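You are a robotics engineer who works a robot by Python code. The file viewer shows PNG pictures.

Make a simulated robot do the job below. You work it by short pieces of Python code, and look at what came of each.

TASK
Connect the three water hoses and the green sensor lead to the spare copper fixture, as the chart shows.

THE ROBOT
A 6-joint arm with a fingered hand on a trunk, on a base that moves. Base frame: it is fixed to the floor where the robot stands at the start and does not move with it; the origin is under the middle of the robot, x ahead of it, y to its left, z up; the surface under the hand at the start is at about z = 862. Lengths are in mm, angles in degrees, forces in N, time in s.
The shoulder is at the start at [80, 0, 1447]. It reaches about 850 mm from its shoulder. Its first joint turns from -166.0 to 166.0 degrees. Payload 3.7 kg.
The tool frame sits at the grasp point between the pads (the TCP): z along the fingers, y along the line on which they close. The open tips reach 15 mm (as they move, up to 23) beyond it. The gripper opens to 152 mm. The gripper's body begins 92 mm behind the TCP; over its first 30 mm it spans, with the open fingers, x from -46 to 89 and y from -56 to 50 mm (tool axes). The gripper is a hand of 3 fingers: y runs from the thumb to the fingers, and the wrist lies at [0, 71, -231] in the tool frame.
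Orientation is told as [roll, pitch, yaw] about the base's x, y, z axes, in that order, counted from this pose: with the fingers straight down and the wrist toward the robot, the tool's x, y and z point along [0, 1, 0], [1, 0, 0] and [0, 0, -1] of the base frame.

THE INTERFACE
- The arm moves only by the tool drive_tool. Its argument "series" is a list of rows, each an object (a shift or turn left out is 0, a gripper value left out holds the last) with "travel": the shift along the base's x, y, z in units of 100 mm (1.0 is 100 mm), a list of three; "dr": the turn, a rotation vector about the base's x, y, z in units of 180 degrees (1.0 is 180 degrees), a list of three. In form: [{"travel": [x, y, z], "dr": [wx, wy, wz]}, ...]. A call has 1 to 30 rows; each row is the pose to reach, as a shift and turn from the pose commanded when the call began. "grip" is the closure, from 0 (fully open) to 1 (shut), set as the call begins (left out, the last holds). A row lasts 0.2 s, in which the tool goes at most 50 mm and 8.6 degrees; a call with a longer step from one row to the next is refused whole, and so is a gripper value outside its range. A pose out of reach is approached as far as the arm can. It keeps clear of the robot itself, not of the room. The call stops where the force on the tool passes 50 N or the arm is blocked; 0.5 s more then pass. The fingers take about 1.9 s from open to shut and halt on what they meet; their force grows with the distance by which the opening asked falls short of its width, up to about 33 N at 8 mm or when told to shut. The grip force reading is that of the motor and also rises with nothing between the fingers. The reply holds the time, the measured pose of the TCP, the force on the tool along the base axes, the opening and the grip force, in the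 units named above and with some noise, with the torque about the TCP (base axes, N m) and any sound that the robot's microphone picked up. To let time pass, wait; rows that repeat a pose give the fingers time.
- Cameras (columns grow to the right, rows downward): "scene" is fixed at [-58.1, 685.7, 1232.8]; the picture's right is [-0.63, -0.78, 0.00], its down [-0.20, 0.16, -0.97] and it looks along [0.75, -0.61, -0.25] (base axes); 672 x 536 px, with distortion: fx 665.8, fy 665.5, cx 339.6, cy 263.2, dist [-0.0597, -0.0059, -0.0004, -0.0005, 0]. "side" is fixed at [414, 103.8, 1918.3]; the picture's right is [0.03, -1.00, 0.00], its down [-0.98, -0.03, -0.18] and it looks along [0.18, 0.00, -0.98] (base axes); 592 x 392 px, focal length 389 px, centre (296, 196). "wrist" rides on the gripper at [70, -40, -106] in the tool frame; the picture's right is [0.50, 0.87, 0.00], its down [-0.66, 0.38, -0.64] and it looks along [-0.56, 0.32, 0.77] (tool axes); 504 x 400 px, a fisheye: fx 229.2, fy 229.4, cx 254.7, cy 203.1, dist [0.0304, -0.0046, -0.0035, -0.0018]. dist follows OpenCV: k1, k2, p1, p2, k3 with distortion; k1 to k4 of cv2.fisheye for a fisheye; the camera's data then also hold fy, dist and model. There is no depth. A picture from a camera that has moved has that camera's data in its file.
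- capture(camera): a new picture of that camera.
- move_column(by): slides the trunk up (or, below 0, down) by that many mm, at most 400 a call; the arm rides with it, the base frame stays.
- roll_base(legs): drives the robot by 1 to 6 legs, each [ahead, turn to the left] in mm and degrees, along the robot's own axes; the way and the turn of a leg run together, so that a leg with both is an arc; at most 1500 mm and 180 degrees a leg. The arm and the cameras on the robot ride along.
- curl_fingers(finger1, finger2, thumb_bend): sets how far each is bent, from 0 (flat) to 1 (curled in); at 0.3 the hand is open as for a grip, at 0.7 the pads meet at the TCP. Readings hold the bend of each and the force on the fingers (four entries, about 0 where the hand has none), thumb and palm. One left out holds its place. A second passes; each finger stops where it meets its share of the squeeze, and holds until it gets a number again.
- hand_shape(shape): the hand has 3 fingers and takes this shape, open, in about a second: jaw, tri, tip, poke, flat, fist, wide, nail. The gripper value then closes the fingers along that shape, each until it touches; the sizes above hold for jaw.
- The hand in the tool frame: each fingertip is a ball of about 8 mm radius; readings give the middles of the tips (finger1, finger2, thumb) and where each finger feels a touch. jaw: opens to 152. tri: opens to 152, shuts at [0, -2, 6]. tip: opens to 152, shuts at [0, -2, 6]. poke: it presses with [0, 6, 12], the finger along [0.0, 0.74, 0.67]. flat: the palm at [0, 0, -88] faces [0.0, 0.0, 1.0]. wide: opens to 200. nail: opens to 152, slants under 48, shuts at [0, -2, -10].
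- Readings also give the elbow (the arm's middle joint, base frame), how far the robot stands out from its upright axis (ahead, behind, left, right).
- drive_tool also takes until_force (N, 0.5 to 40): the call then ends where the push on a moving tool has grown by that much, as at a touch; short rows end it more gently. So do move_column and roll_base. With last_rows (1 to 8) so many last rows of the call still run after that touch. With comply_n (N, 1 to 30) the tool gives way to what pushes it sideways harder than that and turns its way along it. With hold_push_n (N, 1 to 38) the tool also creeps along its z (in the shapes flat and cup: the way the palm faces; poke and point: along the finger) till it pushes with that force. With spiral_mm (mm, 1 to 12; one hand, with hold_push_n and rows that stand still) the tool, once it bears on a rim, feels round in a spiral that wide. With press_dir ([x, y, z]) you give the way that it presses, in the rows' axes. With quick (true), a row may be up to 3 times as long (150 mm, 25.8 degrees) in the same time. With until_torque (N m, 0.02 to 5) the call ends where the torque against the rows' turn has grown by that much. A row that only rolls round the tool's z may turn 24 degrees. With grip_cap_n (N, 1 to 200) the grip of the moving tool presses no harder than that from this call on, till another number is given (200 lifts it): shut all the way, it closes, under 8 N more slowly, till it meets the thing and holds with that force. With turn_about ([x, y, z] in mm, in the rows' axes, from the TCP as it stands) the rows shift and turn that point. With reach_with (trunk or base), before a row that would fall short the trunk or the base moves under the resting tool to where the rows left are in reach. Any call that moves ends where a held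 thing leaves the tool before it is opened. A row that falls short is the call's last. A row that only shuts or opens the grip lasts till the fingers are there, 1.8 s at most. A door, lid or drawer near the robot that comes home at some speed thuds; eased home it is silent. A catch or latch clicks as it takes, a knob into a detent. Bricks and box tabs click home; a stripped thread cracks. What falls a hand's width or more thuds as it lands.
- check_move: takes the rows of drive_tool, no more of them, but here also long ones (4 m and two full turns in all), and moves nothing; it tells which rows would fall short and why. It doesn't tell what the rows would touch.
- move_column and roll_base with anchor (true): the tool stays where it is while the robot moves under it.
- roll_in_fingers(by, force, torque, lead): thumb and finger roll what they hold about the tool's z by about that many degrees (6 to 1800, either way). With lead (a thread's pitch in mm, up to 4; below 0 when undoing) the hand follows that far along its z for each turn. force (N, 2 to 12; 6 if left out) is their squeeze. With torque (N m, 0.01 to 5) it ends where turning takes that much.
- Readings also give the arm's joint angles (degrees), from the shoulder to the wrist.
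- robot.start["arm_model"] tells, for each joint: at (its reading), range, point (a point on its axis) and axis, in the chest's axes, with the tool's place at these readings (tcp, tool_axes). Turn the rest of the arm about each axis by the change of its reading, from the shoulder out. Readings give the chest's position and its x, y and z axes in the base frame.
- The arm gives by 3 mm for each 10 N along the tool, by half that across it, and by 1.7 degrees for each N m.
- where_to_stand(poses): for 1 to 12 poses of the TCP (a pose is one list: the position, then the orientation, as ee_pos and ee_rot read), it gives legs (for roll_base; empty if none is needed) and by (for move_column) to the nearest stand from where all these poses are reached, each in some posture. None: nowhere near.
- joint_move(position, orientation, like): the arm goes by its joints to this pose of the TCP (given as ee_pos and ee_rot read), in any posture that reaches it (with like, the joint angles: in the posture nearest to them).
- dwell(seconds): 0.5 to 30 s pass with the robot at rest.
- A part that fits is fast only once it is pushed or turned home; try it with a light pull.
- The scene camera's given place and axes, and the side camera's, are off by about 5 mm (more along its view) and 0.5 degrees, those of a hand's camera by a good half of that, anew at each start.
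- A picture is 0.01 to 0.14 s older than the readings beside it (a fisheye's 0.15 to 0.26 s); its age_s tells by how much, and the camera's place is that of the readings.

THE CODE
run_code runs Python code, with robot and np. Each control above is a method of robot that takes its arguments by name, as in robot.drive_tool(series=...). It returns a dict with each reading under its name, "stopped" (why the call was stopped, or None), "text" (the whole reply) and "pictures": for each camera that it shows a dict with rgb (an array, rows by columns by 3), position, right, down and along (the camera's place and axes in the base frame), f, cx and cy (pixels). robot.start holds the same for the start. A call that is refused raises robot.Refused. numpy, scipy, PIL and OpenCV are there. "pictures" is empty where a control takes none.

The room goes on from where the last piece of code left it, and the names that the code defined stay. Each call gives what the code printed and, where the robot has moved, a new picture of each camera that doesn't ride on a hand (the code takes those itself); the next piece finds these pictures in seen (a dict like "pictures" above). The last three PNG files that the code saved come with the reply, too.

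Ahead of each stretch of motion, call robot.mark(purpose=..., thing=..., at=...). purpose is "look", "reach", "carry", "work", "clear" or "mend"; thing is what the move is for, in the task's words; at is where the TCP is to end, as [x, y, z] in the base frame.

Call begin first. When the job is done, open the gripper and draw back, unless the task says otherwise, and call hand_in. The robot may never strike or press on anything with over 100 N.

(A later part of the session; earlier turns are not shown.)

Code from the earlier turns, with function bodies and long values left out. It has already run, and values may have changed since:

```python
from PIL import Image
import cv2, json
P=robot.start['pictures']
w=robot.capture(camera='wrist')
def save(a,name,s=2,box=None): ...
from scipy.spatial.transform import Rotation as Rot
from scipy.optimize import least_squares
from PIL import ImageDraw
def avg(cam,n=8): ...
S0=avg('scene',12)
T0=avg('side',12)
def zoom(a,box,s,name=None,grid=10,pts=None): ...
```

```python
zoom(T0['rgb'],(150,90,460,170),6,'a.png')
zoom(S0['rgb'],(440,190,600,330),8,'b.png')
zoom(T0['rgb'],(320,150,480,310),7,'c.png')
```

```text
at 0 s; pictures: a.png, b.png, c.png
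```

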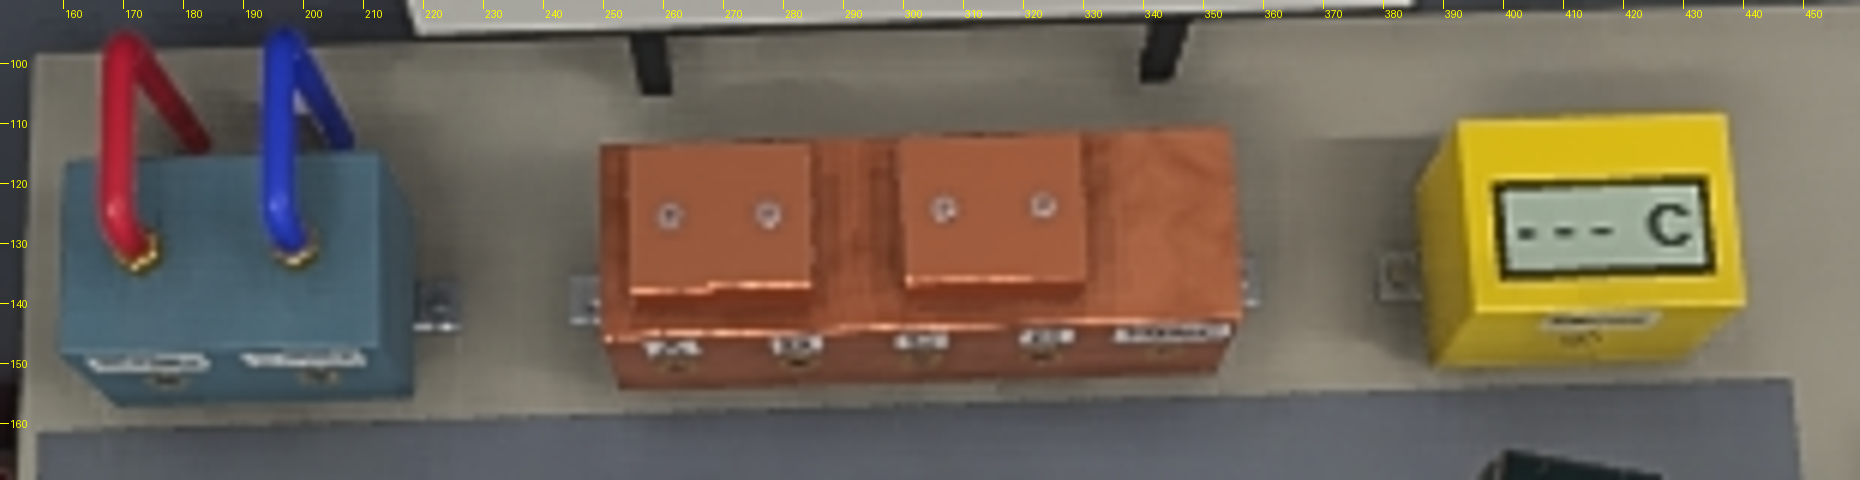

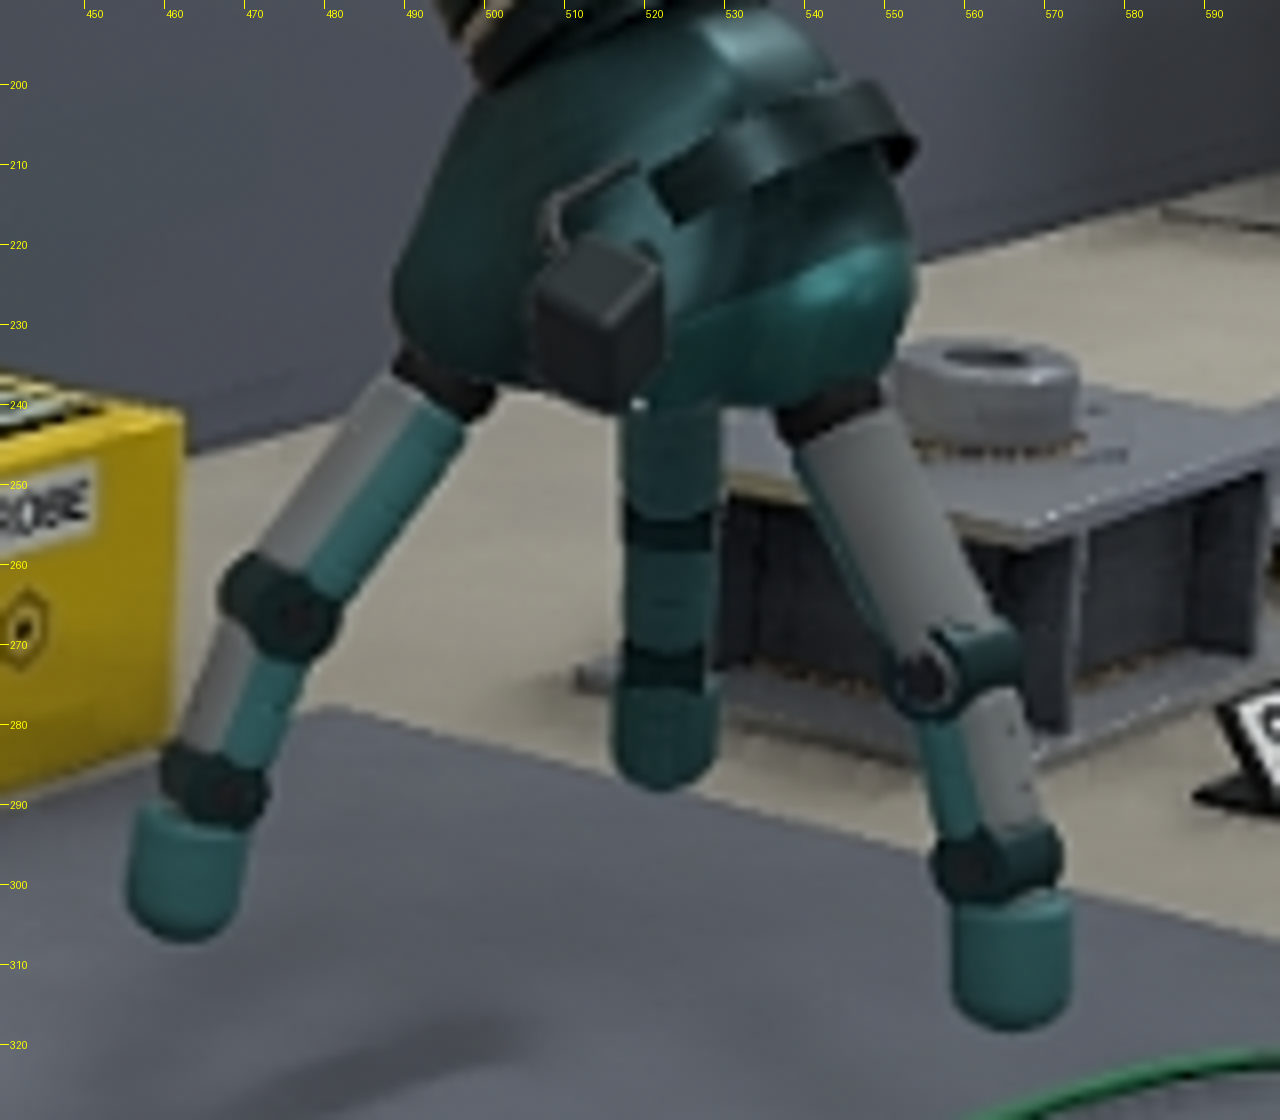

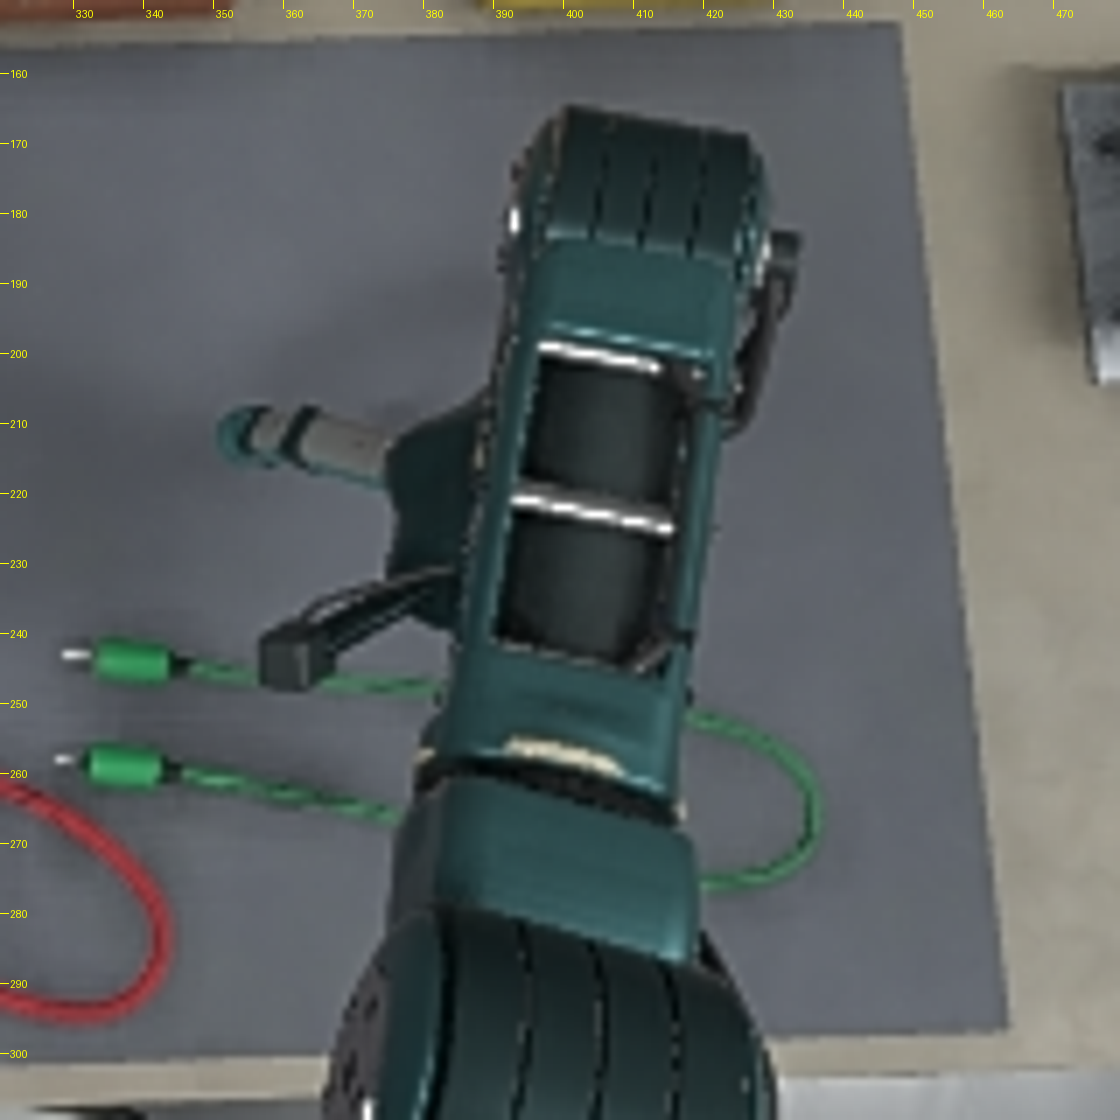

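```python
def camR(c): return np.array([c['right'],c['down'],c['along']])
def proj(c,X,d=None):
    X=np.atleast_2d(np.array(X,float)); R=camR(c); p=np.array(c['position'],float)
    if d is not None:
        p=p+R.T@d[:3]; R=Rot.from_rotvec(np.radians(d[3:6])).as_matrix()@R
    Y=(X-p)@R.T
    m=c.get('model'); fy=c.get('fy',c['f'])
    if m=='fisheye':
        r=np.hypot(Y[:,0],Y[:,1]); th=np.arctan2(r,Y[:,2]); k=c['dist']
        td=th*(1+k[0]*th**2+k[1]*th**4+k[2]*th**6+k[3]*th**8)
        x=Y[:,0]/np.maximum(r,1e-9)*td; y=Y[:,1]/np.maximum(r,1e-9)*td
    else:
        x=Y[:,0]/Y[:,2]; y=Y[:,1]/Y[:,2]
        if m=='radial':
            k1,k2,p1,p2,k3=c['dist']; r2=x*x+y*y; g=1+k1*r2+k2*r2**2+k3*r2**3
            x,y=x*g+2*p1*x*y+p2*(r2+2*x*x), y*g+p1*(r2+2*y*y)+2*p2*x*y
    return np.c_[c['f']*x+c['cx'],fy*y+c['cy']]
def ray(c,uv,d=None):
    R=camR(c); p=np.array(c['position'],float)
    if d is not None:
        p=p+R.T@d[:3]; R=Rot.from_rotvec(np.radians(d[3:6])).as_matrix()@R
    fy=c.get('fy',c['f']); x=(uv[0]-c['cx'])/c['f']; y=(uv[1]-c['cy'])/fy; m=c.get('model')
    if m=='fisheye':
        td=np.hypot(x,y); k=c['dist']; th=td
        for _ in range(30): th=td/(1+k[0]*th**2+k[1]*th**4+k[2]*th**6+k[3]*th**8)
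        v=np.array([x/td*np.sin(th),y/td*np.sin(th),np.cos(th)])
    else:
        if m=='radial':
            x,y=cv2.undistortPoints(np.array([[[x,y]]],float),np.eye(3),np.array(c['dist']))[0,0]
        v=np.array([x,y,1.]);v/=np.linalg.norm(v)
    return p,R.T@v
def hit(c,uv,val,ax=2,d=None):
    p,v=ray(c,uv,d); return p+v*(val-p[ax])/v[ax]
def tri(*rays):
    A=np.zeros((3,3));b=np.zeros(3)
    for p,v in rays:
        M=np.eye(3)-np.outer(v,v);A+=M;b+=M@p
    X=np.linalg.solve(A,b); return X,[round(float(np.linalg.norm(np.cross(X-p,v))),1) for p,v in rays]
R0=np.array([[0,1,0],[1,0,0],[0,0,-1.]])  # columns: tool axes
def toolR(rpy): return Rot.from_euler('xyz',rpy,degrees=True).as_matrix()@R0
pairs={
'm_tfl':((84.9,337.6),(159.5,147.8)),'m_tfr':((186.4,312.0),(212.5,146.5)),'m_tbl':((58.25,319),(160.3,116.2)),'m_tbr':((154.75,296.5),(212.8,114.8)),
'm_bfl':((92.25,398.25),(169.2,157.3)),'m_bfr':((190.1,367.6),(218.3,155.7)),
'f_tfl':((246.1,297.1),(250,146.2)),'f_tfr':((382.5,261.8),(356.5,142.5)),'f_tbl':((212.6,283.5),(249.5,113.7)),'f_bfl':((248.5,349.5),(252.7,154.5)),'f_bfr':((382.1,306.9),(352.3,151.5)),
's1':((246.5,267.6),(261.2,125.3)),'s2':((268.9,262.6),(277.5,125.2)),'s3':((306.8,254.5),(306.7,124.2)),'s4':((326.4,250.5),(323.3,123.8)),
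'y_tfl':((422.1,251.9),(395.5,141.3)),'y_tfr':((462.5,241.4),(440.5,140.2)),'y_tbl':((386.2,243.5),(392.5,109.5)),'y_tbr':((427.4,233.8),(437.3,108.3)),'y_bfl':((421.4,294.4),(388.2,150.8)),
'mat_fr':((480.75,277.75),(448,152.7)),'mat_fl':((67.5,409.8),(155.7,161.7)),
'R1t':((171.6,418.2),(181.3,202.3)),'R1f':((186.3,416.4),(185.7,204.3)),'R1b':((209.3,413.3),(194.5,208.2)),'R1e':((218.3,412.9),(198.6,210.2)),
'R2t':((172.6,436.2),(174.4,215.3)),'R2f':((188,434.3),(178.6,217.3)),'R2b':((212,430.3),(187.6,221.3)),'R2e':((221.5,429.5),(191.6,223.3)),
'B1t':((302.3,456.2),(202.6,261.5)),'B1f':((298,449),(204.8,255.6)),'B1e':((286.5,429),(210,242.3)),
'B2t':((337.6,443.5),(215.7,266.5)),'B2f':((333.5,437.5),(218,260.8)),'B2e':((321.5,422.3),(223.5,247.3)),
'W1t':((362.2,357.6),(284.8,206.2)),'W1b':((387.5,365),(287.3,221.5)),'W1e':((392.5,366.8),(287.8,225.3)),
'W2t':((380,349.2),(299.7,204.3)),'W2b':((404.7,356.4),(302,219.3)),'W2e':((409.7,358),(302.5,223)),
'G1t':((474.2,356.3),(328.4,243)),'G1f':((480.3,354.6),(333,243.5)),'G1e':((499.5,349),(346.5,245)),
'G2t':((495.2,366.1),(327.3,258)),'G2f':((502,364),(332,258.6)),'G2e':((521.3,358),(345.5,260)),
}
names=list(pairs)
X0=np.array([tri(ray(S0,pairs[n][0]),ray(T0,pairs[n][1]))[0] for n in names])
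st=robot.start; Rt=toolR(st['ee_rot']); tips=np.array(st['ee_pos'])+np.array(st['fingertips'])@Rt.T
tipuv=np.array([(462.5,300.25),(522.5,281.75),(565.9,310.75)])
print(proj(S0,tips),proj(T0,tips))
us=np.array([pairs[n][0] for n in names]);ut=np.array([pairs[n][1] for n in names])
flat=[names.index(n) for n in ['m_bfl','m_bfr','f_bfl','f_bfr','y_bfl','mat_fr','mat_fl']]
def res(q):
    ds,dt=q[:6],q[6:12];X=q[13:].reshape(-1,3)
    sg=np.array([4,4,7,.5,.5,.5])
    return np.r_[((proj(S0,X,ds)-us)/.5).ravel(),((proj(T0,X,dt)-ut)/.5).ravel(),ds/sg,dt/sg,(X[flat,2]-q[12])/.7,(q[12]-861.5)/1.5,((proj(S0,tips,ds)-tipuv)/.8).ravel(),(proj(T0,tips[:1],dt)[0]-(354,211.7))/.8]
o=least_squares(res,np.r_[np.zeros(12),862,X0.ravel()],loss='soft_l1')
dS,dT=o.x[:6],o.x[6:12];XX=dict(zip(names,o.x[13:].reshape(-1,3)))
np.set_printoptions(precision=1,suppress=True,linewidth=150)
print(dS.round(2).tolist(),dT.round(2).tolist(),o.x[12],np.std(o.fun))
for n in names: print(n,XX[n],X0[names.index(n)])
print(proj(S0,tips,dS)-tipuv)
```

```text
[[461.43660348 306.47584027]
 [520.35657769 288.98576703]
 [562.2263265  318.01471107]] [[357.74374959 210.83727636]
 [413.99422722 212.27253623]
 [386.64563301 260.80430291]]
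[0.33, 3.47, 2.23, 0.27, 0.12, -0.44] [0.48, -0.47, 9.49, -0.17, -0.42, -0.02] 860.3234936966244 0.3973570990955413
m_tfl [715.6 456.9 939.6] [707.8 461.1 949.4]
m_tfr [722.2 319.4 940. ] [714.5 324.5 950.4]
m_tbl [801.8 462.6 940.8] [793.9 466.5 950.2]
m_tbr [809.2 325.1 941.3] [801.2 329.7 951.3]
m_bfl [713.6 457.3 860.2] [705.  461.  871.1]
m_bfr [721.5 320.1 860.3] [712.9 325.  871.9]
f_tfl [726.6 223.9 939.7] [718.7 229.  950.4]
f_tfr [743.3 -53.1 940.4] [735.2 -45.8 953. ]
f_tbl [815.3 229.1 940.6] [807.1 234.1 951.1]
f_bfl [727.  224.3 860.1] [718.9 229.7 871.9]
f_bfr [743.8 -53.7 860.1] [735.1 -46.3 873.5]
s1 [773.1 193.8 968.1] [765.5 199.2 978.6]
s2 [774.8 152.8 968.3] [767.  158.3 979. ]
s3 [779.3  78.1 967.9] [771.5  84.3 979.1]
s4 [782.1  36.1 967.1] [774.1  42.4 978.6]
y_tfl [ 749.5 -154.9  939.8] [ 741.1 -146.4  953.3]
y_tfr [ 756.1 -272.   940.1] [ 747.1 -262.1  954.6]
y_tbl [ 837.1 -148.6  940.6] [ 827.9 -140.2  954. ]
y_tbr [ 843.8 -267.2  941. ] [ 833.9 -257.2  955.4]
y_bfl [ 748.5 -154.8  860.3] [ 739.3 -146.   875. ]
mat_fr [ 748.1 -322.3  860.3] [ 738.3 -311.2  876.4]
mat_fl [700.1 492.1 860.7] [690.7 496.1 872.5]
R1t [586.1 410.5 870.2] [577.6 414.8 881.8]
R1f [579.6 396.  870.3] [571.6 401.2 882.4]
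R1b [569.8 372.1 870.3] [561.9 377.3 882.3]
R1e [565.8 362.4 869.1] [557.5 367.1 881. ]
R2t [550.4 426.4 868.9] [542.  430.7 880.7]
R2f [543.8 411.9 869. ] [535.9 417.5 881.5]
R2b [534.  388.1 869.7] [526.1 393.3 881.9]
R2e [529.9 378.5 869. ] [521.7 383.3 881.1]
B1t [430.  342.3 869. ] [422.2 347.5 881.7]
B1f [445.  337.1 868.4] [437.4 342.5 881.1]
B1e [481.  326.2 872.1] [472.9 331.  884.4]
B2t [418.2 306.1 875.3] [410.5 311.5 887.9]
B2f [432.3 300.5 874. ] [424.9 306.1 886.7]
B2e [468.1 288.8 872.7] [460.4 294.2 885.2]
W1t [582.8 130.6 868.6] [574.9 136.8 881.4]
W1b [541.  122.4 869.3] [533.5 128.7 882.2]
W1e [531.8 121.6 869.6] [524.  127.7 882.5]
W2t [589.8  91.  868.2] [581.7  97.2 881.2]
W2b [548.3  83.2 868.5] [540.8  89.8 881.7]
W2e [539.1  82.4 868.9] [531.3  88.7 882.1]
G1t [486.1  11.2 868.9] [479.3  18.6 882.7]
G1f [485.4  -0.9 868.4] [478.5   6.5 882.2]
G1e [481.3 -37.5 868.2] [474.9 -29.7 882.2]
G2t [447.4  14.2 868.2] [440.6  21.4 882. ]
G2f [446.    1.7 868.1] [439.3   9.  882. ]
G2e [442.  -34.9 867.9] [435.9 -27.  882. ]
[[ 0.7 -0. ]
 [-0.3  0.7]
 [-1.5  0.2]]
at 0 s; pictures: none, as the robot has not moved
```

```python
fp=np.array([XX[n] for n in ['m_tfl','m_tfr','m_bfl','m_bfr','f_tfl','f_tfr','f_bfl','f_bfr','y_tfl','y_tfr','y_bfl']])
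k,b=np.polyfit(fp[:,1],fp[:,0],1); print(k,b,np.degrees(np.arctan(-k)),fp[:,0]-k*fp[:,1]-b)
nrm=np.array([1,-k,0]);nrm/=np.linalg.norm(nrm)
puv={'RET':(116.0,361.4),'SUP':(165.1,347.5),'A':(264.1,319.4),'B':(293.5,310.9),'C':(320.9,302.9),'D':(346.5,295.6),'TEMP':(370.5,288.9),'PROBE':(442.5,268.2)}
ports={}
for n,uv in puv.items():
    p,v=ray(S0,uv,dS); t=(np.array([b,0,0])-p)@nrm/(v@nrm); ports[n]=p+t*v; print(n,ports[n])
def T2(a,b_): return tri(ray(S0,a,dS),ray(T0,b_,dT))
print('pipe red back top',T2((72,281),(169.5,97)),'front',T2((94,291),(168.5,124)))
print('chart bl',T2((158.3,255.3),(218.5,95.3)),'br',T2((363,217),(385,90.5)))
print('cap front',T2((249.5,275.3),(254.5,138.3)))
print('table edge',hit(T0,(148.5,314),860,d=dT),hit(T0,(460,302.5),860,d=dT))
for z in (100,200,300,400): print('base front',z,hit(T0,(317,309),z,d=dT),hit(T0,(250,378),z,d=dT))
zoom(T0['rgb'],(0,200,592,392),3,'a.png',grid=20)
g=(np.clip(S0['rgb'].astype(float)/255,0,1)**0.45*255).astype(np.uint8)
zoom(g,(0,300,672,536),2,'b.png',grid=50)
def pose_for(p,h,back): 
    u=np.array([np.cos(np.radians(h)),np.sin(np.radians(h)),0]); q=np.array(p)-u*back; return [float(q[0]),float(q[1]),float(q[2]+6),0,0,float(h-120)]
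PS=[pose_for(ports[n],3.2,30) for n in ports]
print(robot.where_to_stand(poses=PS)['text'])
print(robot.where_to_stand(poses=PS[-2:]+[pose_for(XX['G1f'],84,30),pose_for(XX['G2f'],84,30)])['text'])
print(robot.where_to_stand(poses=PS+[pose_for(XX['G1f'],84,30),pose_for(XX['G2f'],84,30),pose_for(XX['B1f'],162,30),pose_for(XX['R1f'],67,30)])['text'])
```

```text
-0.05718610054132078 740.2526436558755 3.2729575173224448 [ 1.5  0.2 -0.5 -0.5 -0.8  0.  -0.4  0.4  0.4  0.3 -0.6]
RET [716.1 422.  898.9]
SUP [720.  354.  898.8]
A [729.2 194.  898.5]
B [732.3 139.1 898.6]
C [735.4  84.4 898.8]
D [738.6  29.7 898.8]
TEMP [741.7 -25.1 898.4]
PROBE [ 752.5 -214.   898.3]
pipe red back top (array([838.9, 429.3, 977.7]), [0.5, 0.5]) front (array([765.4, 424.6, 980.2]), [0.7, 0.7])
chart bl (array([840.4, 301.9, 992.1]), [0.4, 0.4]) br (array([ 866.6, -117.3,  990.8]), [0.5, 0.5])
cap front (array([738.8, 209.6, 966.6]), [0.1, 0.1])
table edge [292.6 474.5 860. ] [ 341. -335.  860.]
base front 100 [242.7  -8.1 100. ] [-53.4 278.6 100. ]
base front 200 [252.3  -1.9 200. ] [-27.5 269.  200. ]
base front 300 [261.9   4.2 300. ] [ -1.5 259.3 300. ]
base front 400 [271.5  10.4 400. ] [ 24.5 249.6 400. ]
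legs: [[0.0, 18.4], [237.2, 0.0], [0.0, -18.4]]
by: -100.0
legs: [[0.0, -45.0], [318.2, 0.0], [0.0, 45.0]]
by: 0.0
legs: None
by: None
at 0 s; pictures: scene, side, a.png, b.png
```

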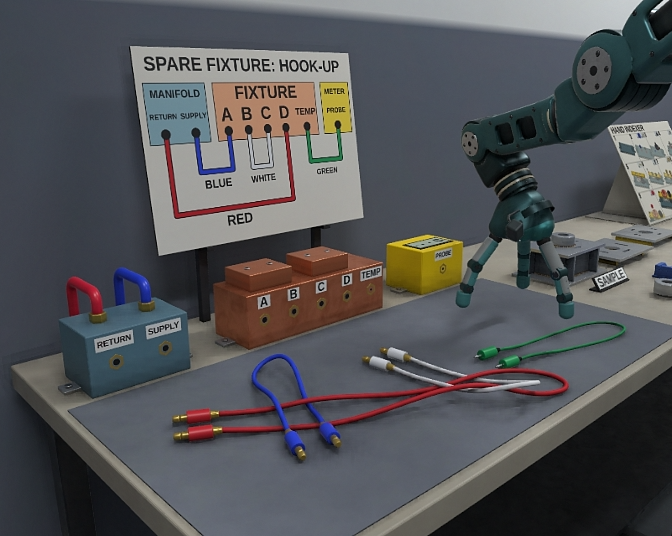

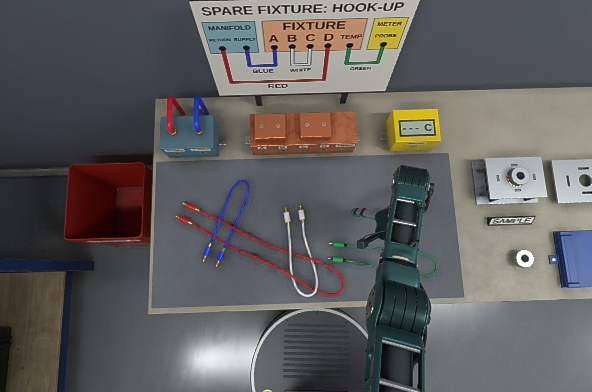

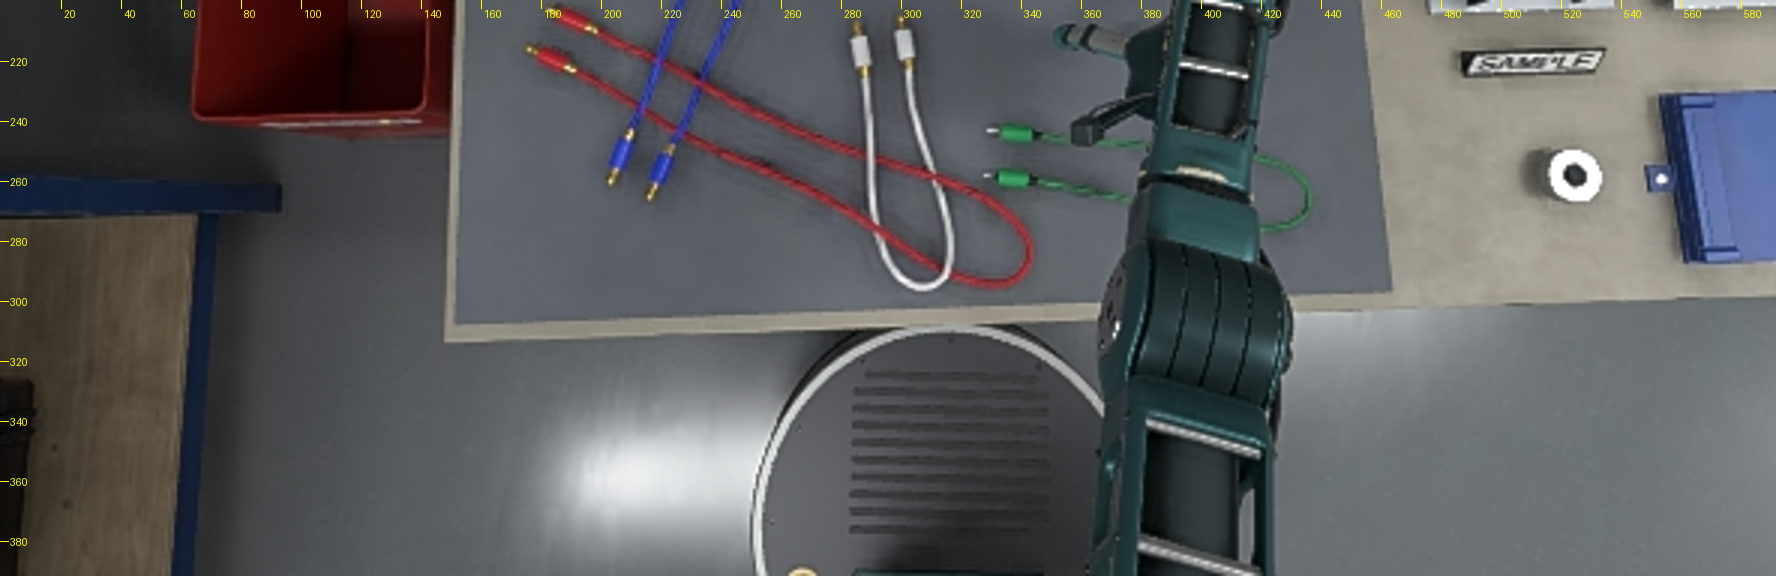

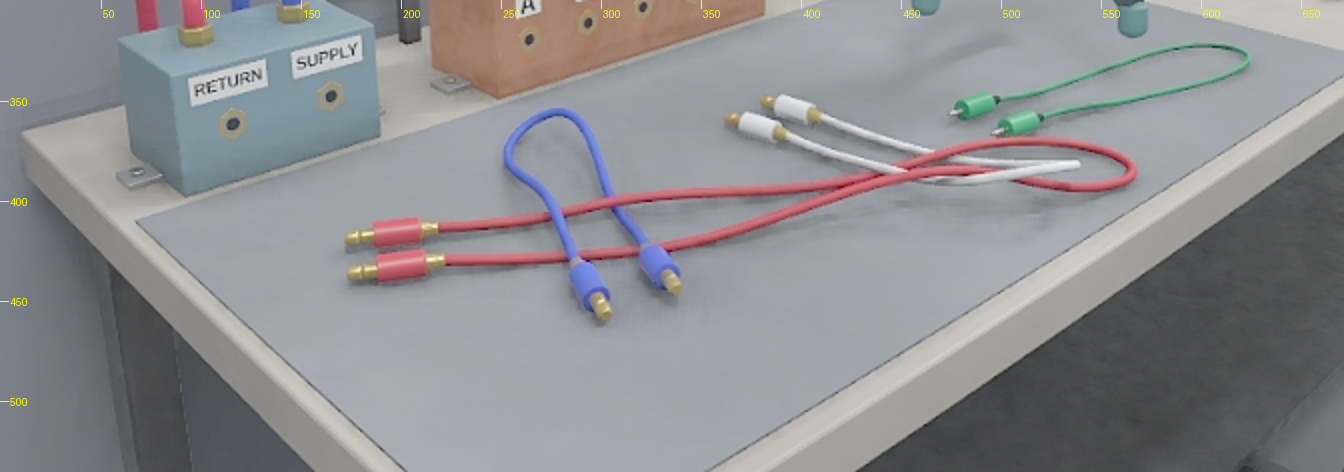

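```python
AM=robot.start['arm_model']
q_at=np.array(AM['at']);Jp=np.array(AM['point']);Ja=np.array(AM['axis']);JR=np.array(AM['range'])
IDX=[0,1,3,4,5,6]
tcp0=np.array(AM['tcp']);TA=np.array(AM['tool_axes']).T
def rodr(a,t):
    K=np.array([[0,-a[2],a[1]],[a[2],0,-a[0]],[-a[1],a[0],0]]);return np.eye(3)+np.sin(t)*K+(1-np.cos(t))*K@K
def fk(q,full=False):
    R=np.eye(3);t=np.zeros(3);pts=[];axs=[]
    for i,qi in zip(IDX,q):
        pts.append(R@Jp[i]+t);axs.append(R@Ja[i])
        Ri=rodr(Ja[i]/np.linalg.norm(Ja[i]),np.radians(qi-q_at[i])); t=t+R@(Jp[i]-Ri@Jp[i]);R=R@Ri
    if full: return R@tcp0+t,R@TA,np.array(pts),np.array(axs)
    return R@tcp0+t,R@TA
def ik(p,R,q0,base=(0,0,0,1446.5),it=40):
    Rb=rodr(np.array([0,0,1.]),np.radians(base[2])); p=Rb.T@(np.array(p)-[base[0],base[1],base[3]]);R=Rb.T@R
    q=np.array(q0,float)
    for _ in range(it):
        P_,R_,pts,axs=fk(q,True)
        e=np.r_[p-P_,200*Rot.from_matrix(R@R_.T).as_rotvec()]
        if np.linalg.norm(e)<.05: break
        J=np.r_[np.cross(axs,P_-pts).T,200*axs.T]
        dq=np.degrees(J.T@np.linalg.solve(J@J.T+25*np.eye(6),e)); m=np.abs(dq).max()
        q+=dq*min(1,20/m)
    return q,np.linalg.norm(e)
def margin(q): return np.minimum(q-JR[IDX,0],JR[IDX,1]-q)
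# direct IK for the wrist point, for a scan
qs=q_at[IDX]
def Rgrasp(h,lean=0,off=-120):
    R=toolR([0,0,h+off]); lat=np.array([-np.sin(np.radians(h)),np.cos(np.radians(h)),0])
    return rodr(lat,-np.radians(lean))@R
def hv(h): return np.array([np.cos(np.radians(h)),np.sin(np.radians(h)),0])
tasks={'G1':(XX['G1f'],84),'G2':(XX['G2f'],84),'W1':(XX['W1b']+26*hv(10),10),'W2':(XX['W2b']+26*hv(10),10),'R1':(XX['R1f'],67),'R2':(XX['R2f'],67),'B1':(XX['B1f'],162),'B2':(XX['B2f'],161)}
for n in ports: tasks[n]=(ports[n],3.3)
def chain(p,h,base,off=-120,lean=0,dz=6):
    q=qs.copy()
    P_=np.array(p)-30*hv(h)+[0,0,dz]
    yaw=h+off
    for f in np.linspace(0,1,5)[1:]:
        Rf=Rgrasp(yaw*f-off,lean*f,off)
        Pf=(np.array([521+base[0],-125+base[1],923+base[3]-1446.5]))*(1-f)+P_*f
        q,e=ik(Pf,Rf,q,base,it=12 if f<1 else 40)
    return q,e
for base in [(150,0,0,1446),(200,0,0,1446),(200,100,0,1400),(200,100,0,1479),(120,100,0,1300)]:
    print(base)
    for n,(p,h) in tasks.items():
        q,e=chain(p,h,base); print('  ',n,q,round(e,1),round(margin(q).min(),1))
```

```text
(150, 0, 0, 1446)
   G1 [  13.2    3.2   94.    20.  -133.1   31.8] 0.0 -18.1
   G2 [  14.5   -3.4  101.3   19.2 -134.3   30.5] 0.0 -19.3
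   W1 [-11.   -1.8  99.9  34.4 -77.3 119.6] 0.0 37.7
   W2 [ -3.2  -1.4  99.3  36.7 -81.6 113. ] 0.0 33.4
   R1 [-39.3  40.6  34.1  41.3 -76.9  81.8] 0.0 32.1
   R2 [-43.6  34.9  44.9  40.8 -78.   88.4] 0.0 37.0
   B1 [ -51.7   35.7   43.3    7.1 -118.4   10.8] 0.0 -3.4
   B2 [ -49.9   25.8   62.3    7.2 -127.6   11.2] 0.0 -12.6
   RET [-40.1  55.9  10.7  23.5 -30.7 142.3] 36.8 8.7
   SUP [-34.   47.2  27.1  28.2 -41.7 134.9] 0.0 25.1
   A [-16.4  28.5  63.1  31.1 -65.3 126.6] 0.0 45.4
   B [ -9.5  26.5  66.6  33.4 -70.2 121.1] 0.0 44.8
   C [ -2.5  25.9  67.5  35.6 -74.5 115.3] 0.0 40.5
   D [  4.5  26.8  66.1  37.4 -78.2 109.1] 0.0 36.8
   TEMP [ 11.3  70.9 -35.   63.3 -43.9  54.6] 0.0 -37.0
   PROBE [ 31.2  48.   27.4  39.3 -81.2  77.4] 15.7 25.4
(200, 0, 0, 1446)
   G1 [  15.6   -5.   103.    18.4 -134.7   29.1] 0.0 -19.7
   G2 [  17.6  -11.4  109.1   16.7 -135.    26.2] 0.0 -20.0
   W1 [-13.3 -10.  108.   33.6 -76.  121.5] 0.0 39.0
   W2 [ -3.8  -9.7 107.7  36.5 -81.3 113.6] 0.0 33.7
   R1 [-43.3  29.1  55.8  40.2 -82.   91.6] 0.0 33.0
   R2 [-48.   26.   60.8  39.8 -80.5  96.5] 0.0 34.5
   B1 [ -56.7   27.9   57.6   11.4 -124.    17.8] 0.0 -9.0
   B2 [ -55.2   19.6   72.4   12.  -130.5   18.8] 0.0 -15.5
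   RET [-43.6  47.6  26.2  20.9 -37.4 147.8] 0.0 24.2
   SUP [-37.4  33.1  55.   20.6 -52.9 146.8] 0.0 25.2
   A [-18.4  19.   78.7  29.  -69.6 131.7] 0.0 40.3
   B [-10.7  17.1  81.7  32.  -74.4 125.4] 0.0 40.6
   C [ -2.8  16.5  82.6  34.7 -79.  118.9] 0.0 36.0
   D [  5.1  17.2  81.5  37.  -83.2 112.3] 0.0 31.8
   TEMP [ 12.7  19.3  78.2  38.7 -86.9 105.5] 0.0 28.1
   PROBE [ 34.2  65.3 -17.   45.5 -63.4  55.8] 0.0 -19.0
(200, 100, 0, 1400)
   G1 [  33.6    2.7  104.5    2.9 -147.2    4.2] 0.0 -32.2
   G2 [  37.6   -2.8  110.8   -2.  -147.9   -3. ] 0.0 -32.9
   W1 [ 10.9  -9.6 117.7  39.9 -98.2 108.6] 0.0 16.8
   W2 [  19.3   -6.7  114.8   41.3 -103.3  102.4] 0.0 11.7
   R1 [ -32.6   16.3   86.6   41.1 -102.7   95.1] 0.0 12.3
   R2 [ -37.7   12.9   91.4   40.8 -100.4   99.8] 0.0 14.6
   B1 [ -48.2   12.3   92.1    6.8 -144.    10.2] 0.0 -29.0
   B2 [ -45.4    6.4  101.2    5.2 -147.4    7.7] 0.0 -32.4
   RET [-34.5  27.9  74.1  19.7 -67.  149.2] 0.0 22.8
   SUP [-26.5  22.2  83.7  23.7 -73.4 143.1] 0.0 28.9
   A [ -4.3  16.4  92.7  33.5 -86.5 125.7] 0.0 28.5
   B [  3.8  16.9  92.   36.3 -90.7 119.4] 0.0 24.3
   C [ 11.6  18.6  89.4  38.5 -94.4 113. ] 0.0 20.6
   D [ 18.8  21.6  84.7  40.  -97.5 106.5] 0.0 17.5
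   TEMP [ 25.4  25.8  77.6  40.7 -99.5  99.7] 0.0 15.5
   PROBE [ 42.7  65.8  -2.9  38.1 -78.4  60.8] 11.9 -4.9
(200, 100, 0, 1479)
   G1 [  33.6    2.5   87.6    2.  -130.1    3.1] 0.0 -15.1
   G2 [  37.6   -3.2   94.    -1.4 -130.7   -2.2] 0.0 -15.7
   W1 [ 10.9 -10.  100.9  39.6 -84.9  97.6] 0.0 30.1
   W2 [ 19.3  -7.1  98.1  40.  -90.2  91.1] 0.0 24.8
   R1 [-32.6  17.2  68.   39.9 -89.2  83.6] 0.0 25.8
   R2 [-37.7  13.4  73.4  40.1 -87.1  88.5] 0.0 27.9
   B1 [ -48.2   12.8   74.2    4.9 -126.7    7.7] 0.0 -11.7
   B2 [ -45.4    6.1   84.4    3.7 -130.3    5.7] 0.0 -15.3
   RET [-34.5  29.3  54.4  23.9 -50.  141.2] 0.0 30.8
   SUP [-26.5  22.3  66.3  27.1 -57.8 135. ] 0.0 37.0
   A [ -4.3  15.6  76.6  35.3 -72.5 116.1] 0.0 42.5
   B [  3.8  16.2  75.8  37.4 -77.1 109.2] 0.0 37.9
   C [ 11.6  18.2  72.9  38.9 -81.2 102.4] 0.0 33.8
   D [ 18.8  21.6  67.5  39.8 -84.2  95.4] 0.0 30.8
   TEMP [ 25.4  65.9 -31.9  57.1 -50.   46.9] 0.0 -33.9
   PROBE [ 42.6  46.3  27.4  35.4 -86.2  67.8] 48.7 25.4
(120, 100, 0, 1300)
   G1 [  26.9   18.9  104.9   19.7 -162.5   25.8] 0.0 -47.5
   G2 [  29.5   13.5  113.1   17.4 -165.9   21.8] 0.0 -50.9
   W1 [   8.2    9.4  119.4   42.8 -112.2  124.6] 0.0 2.8
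   W2 [  14.7   11.5  116.2   44.9 -115.   119.7] 0.0 0.0
   R1 [ -27.3   31.8   83.1   44.3 -114.9   99.7] 0.0 0.1
   R2 [ -31.3   27.9   89.9   44.6 -114.4  104.8] 0.0 0.6
   B1 [ -40.1   25.9   93.1   -3.3 -159.    -4.5] 0.0 -44.0
   B2 [ -37.    21.2  102.5   -9.  -163.4  -11.6] 0.0 -48.4
   RET [-29.5  44.4  65.2  21.7 -75.8 147.3] 0.0 24.7
   SUP [-22.4  39.3  75.3  25.1 -83.  143.2] 0.0 28.8
   A [ -3.5  34.6  84.4  33.9 -95.1 130.7] 0.0 19.9
   B [  3.1  35.1  83.5  36.5 -98.1 125.6] 0.0 16.9
   C [   9.7   36.6   80.6   38.7 -100.5  120.1] 0.0 14.5
   D [  15.8   39.3   75.4   40.2 -102.1  114.1] 0.0 12.9
   TEMP [  21.6   43.2   67.5   41.  -102.6  107.3] 0.0 12.4
   PROBE [ 37.7  63.1  27.4  37.5 -96.8  81.3] 34.0 18.2
at 0 s; pictures: none, as the robot has not moved
```

```python
robot.mark(purpose='reach',thing='green sensor lead plug',at=[482,-30,875])
r=robot.curl_fingers(finger1=0.61,finger2=0.0,thumb_bend=0.61)
print(r['text'])
S1=avg('scene',6);W1=avg('wrist',4)
zoom(S1['rgb'],(440,170,600,330),7,'a.png')
zoom(W1['rgb'],(0,0,504,400),2,'b.png',grid=50)
```

```text
time: 1.3
ee_pos: [521.3, -125.4, 922.8]
ee_rot: [0.0, -0.1, 0.0]
contact_force: [-0.4, -1.4, 0.1]
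mean force: [0.01, 0.04, -0.09]
moment: [-0.02, 0.0, 0.02]
gripper_width: 30.7
grasp_force: 0.0
shape: fingers
bend: [0.61, 0.01, 0.61]
finger forces: [0.1, 0.0, 0.0, 0.1, 0.0, 0.0]
fingertips: [[22.6, 13.3, 6.2], [-99.6, 57.3, -13.8], [-0.5, -27.3, 7.3]]
joint angles: [13.9, 49.0, 0.0, 27.4, -9.8, -115.2, -14.9]
elbow: [352.3, -67.8, 1246.4]
trunk travel left (down, up): [-807.0, 33.0]
robot x, y, heading: [0.1, 3.4, -0.2]
stands out: [648.0, 268.0, 304.0, 304.0]
chest position: [-0.4, 0.2, 1446.5]
chest axes: [[1.0, 0.0, -0.0001], [0.0, 1.0, 0.0], [0.0001, 0.0, 1.0]]
at 1 s; pictures: scene, side, a.png, b.png
```

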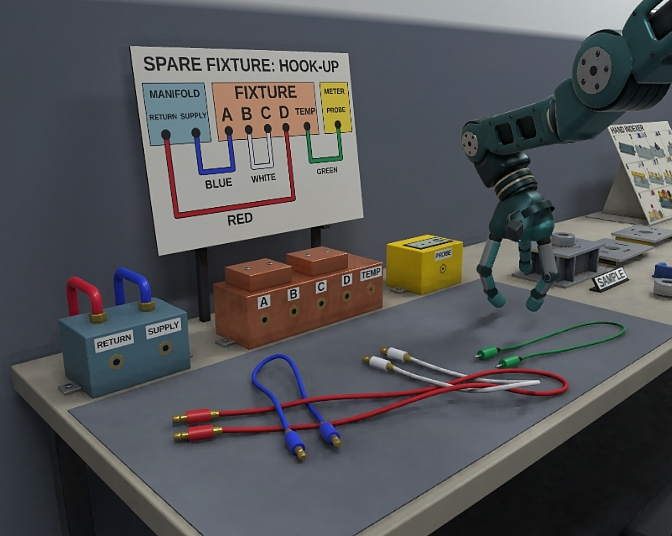

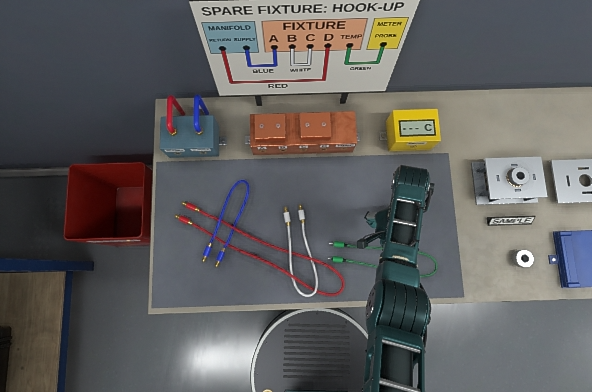

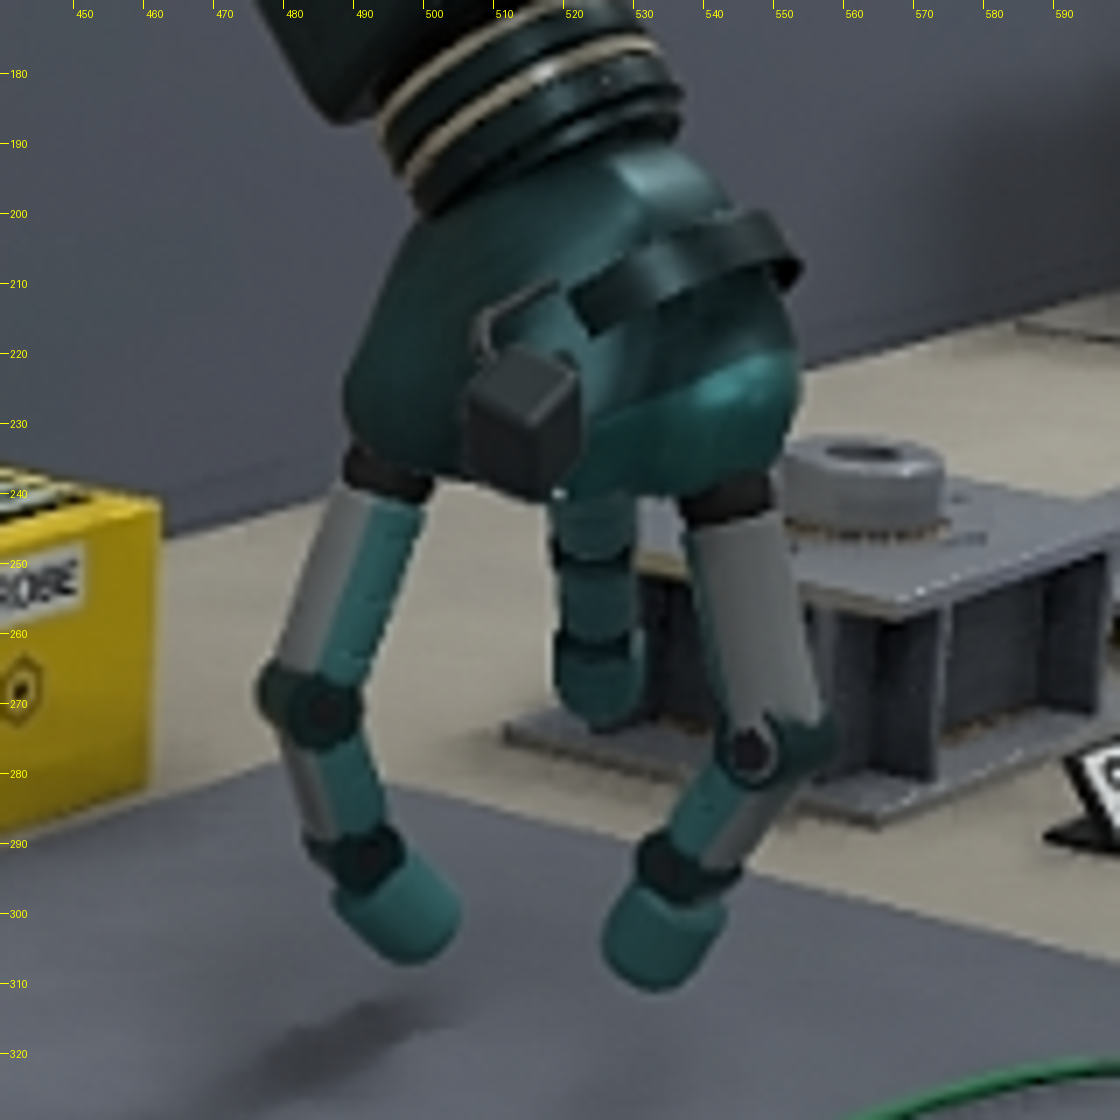

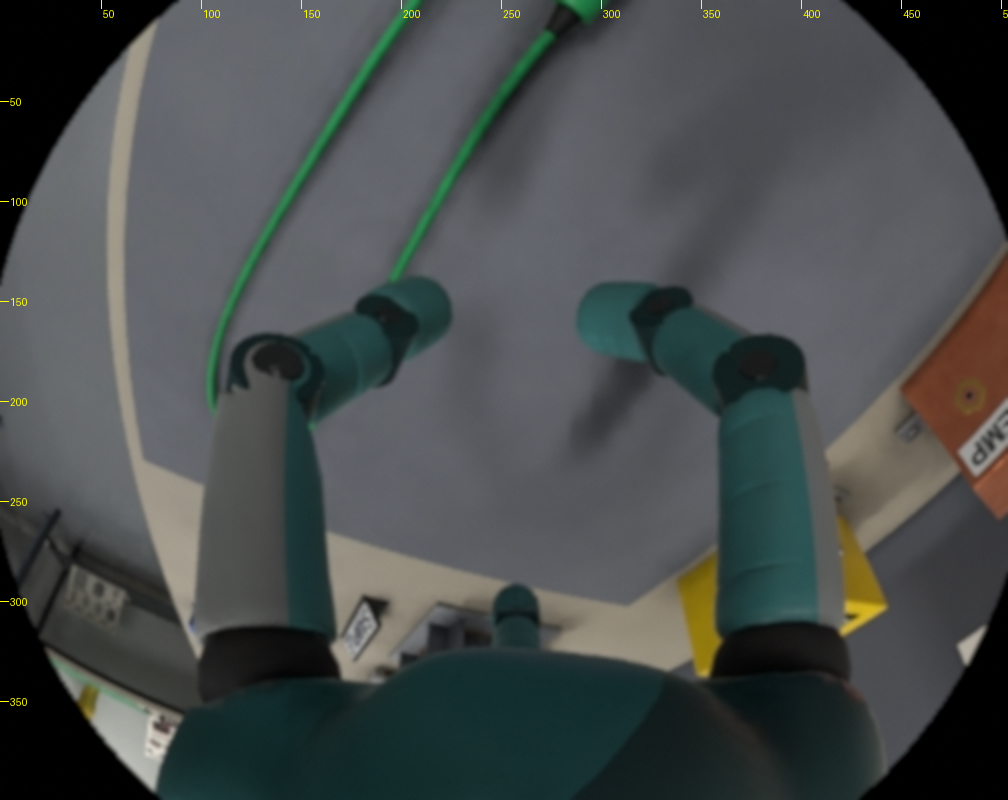

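```python
Rt=toolR(r['ee_rot']);Pt=np.array(r['ee_pos'])
def inplane(c,uv,d,ang):
    n=Rt@np.array([-np.sin(np.radians(ang)),np.cos(np.radians(ang)),0]); p,v=ray(c,uv,d); X=p+v*((Pt-p)@n)/(v@n); Y=Rt.T@(X-Pt); return np.array([np.hypot(Y[0],Y[1]),Y[2]])
for nm,uv in [('j1',(495,237)),('j2',(483.8,270.4)),('j3',(490.6,292.1)),('tip',(497.8,299.8))]: print('f1',nm,inplane(S1,uv,dS,30))
for nm,uv in [('j1',(543,240)),('j2',(550.6,275.9)),('j3',(537.8,293.5)),('tip',(533.1,303.5))]: print('th',nm,inplane(S1,uv,dS,-90))
tp=Pt+np.array(r['fingertips'])@Rt.T
print(proj(S1,tp,dS),proj(W1,tp))
zoom(W1['rgb'],(100,120,420,230),6,'b.png',grid=10,pts=proj(W1,tp))
zoom(S1['rgb'],(470,255,565,320),14,'a.png',grid=10,pts=proj(S1,tp,dS))
print((np.array(W1['position'])-Pt)@Rt, camR(W1)@Rt)
```

```text
f1 j1 [ 39.4 -89.3]
f1 j2 [ 54.1 -39. ]
f1 j3 [41.5 -4.4]
f1 tip [29.3  8.5]
th j1 [ 39.8 -90.2]
th j2 [ 56.9 -40.1]
th j3 [37.7 -8.9]
th tip [30.9  8.3]
[[499.8 298.2]
 [525.2 265.9]
 [531.4 302.2]] [[297.9 164.2]
 [256.9 300.7]
 [217.  162.8]]
[  67.5  -41.1 -107.5] [[ 0.5  0.9  0. ]
 [-0.7  0.4 -0.6]
 [-0.6  0.3  0.8]]
at 1 s; pictures: b.png, a.png
```

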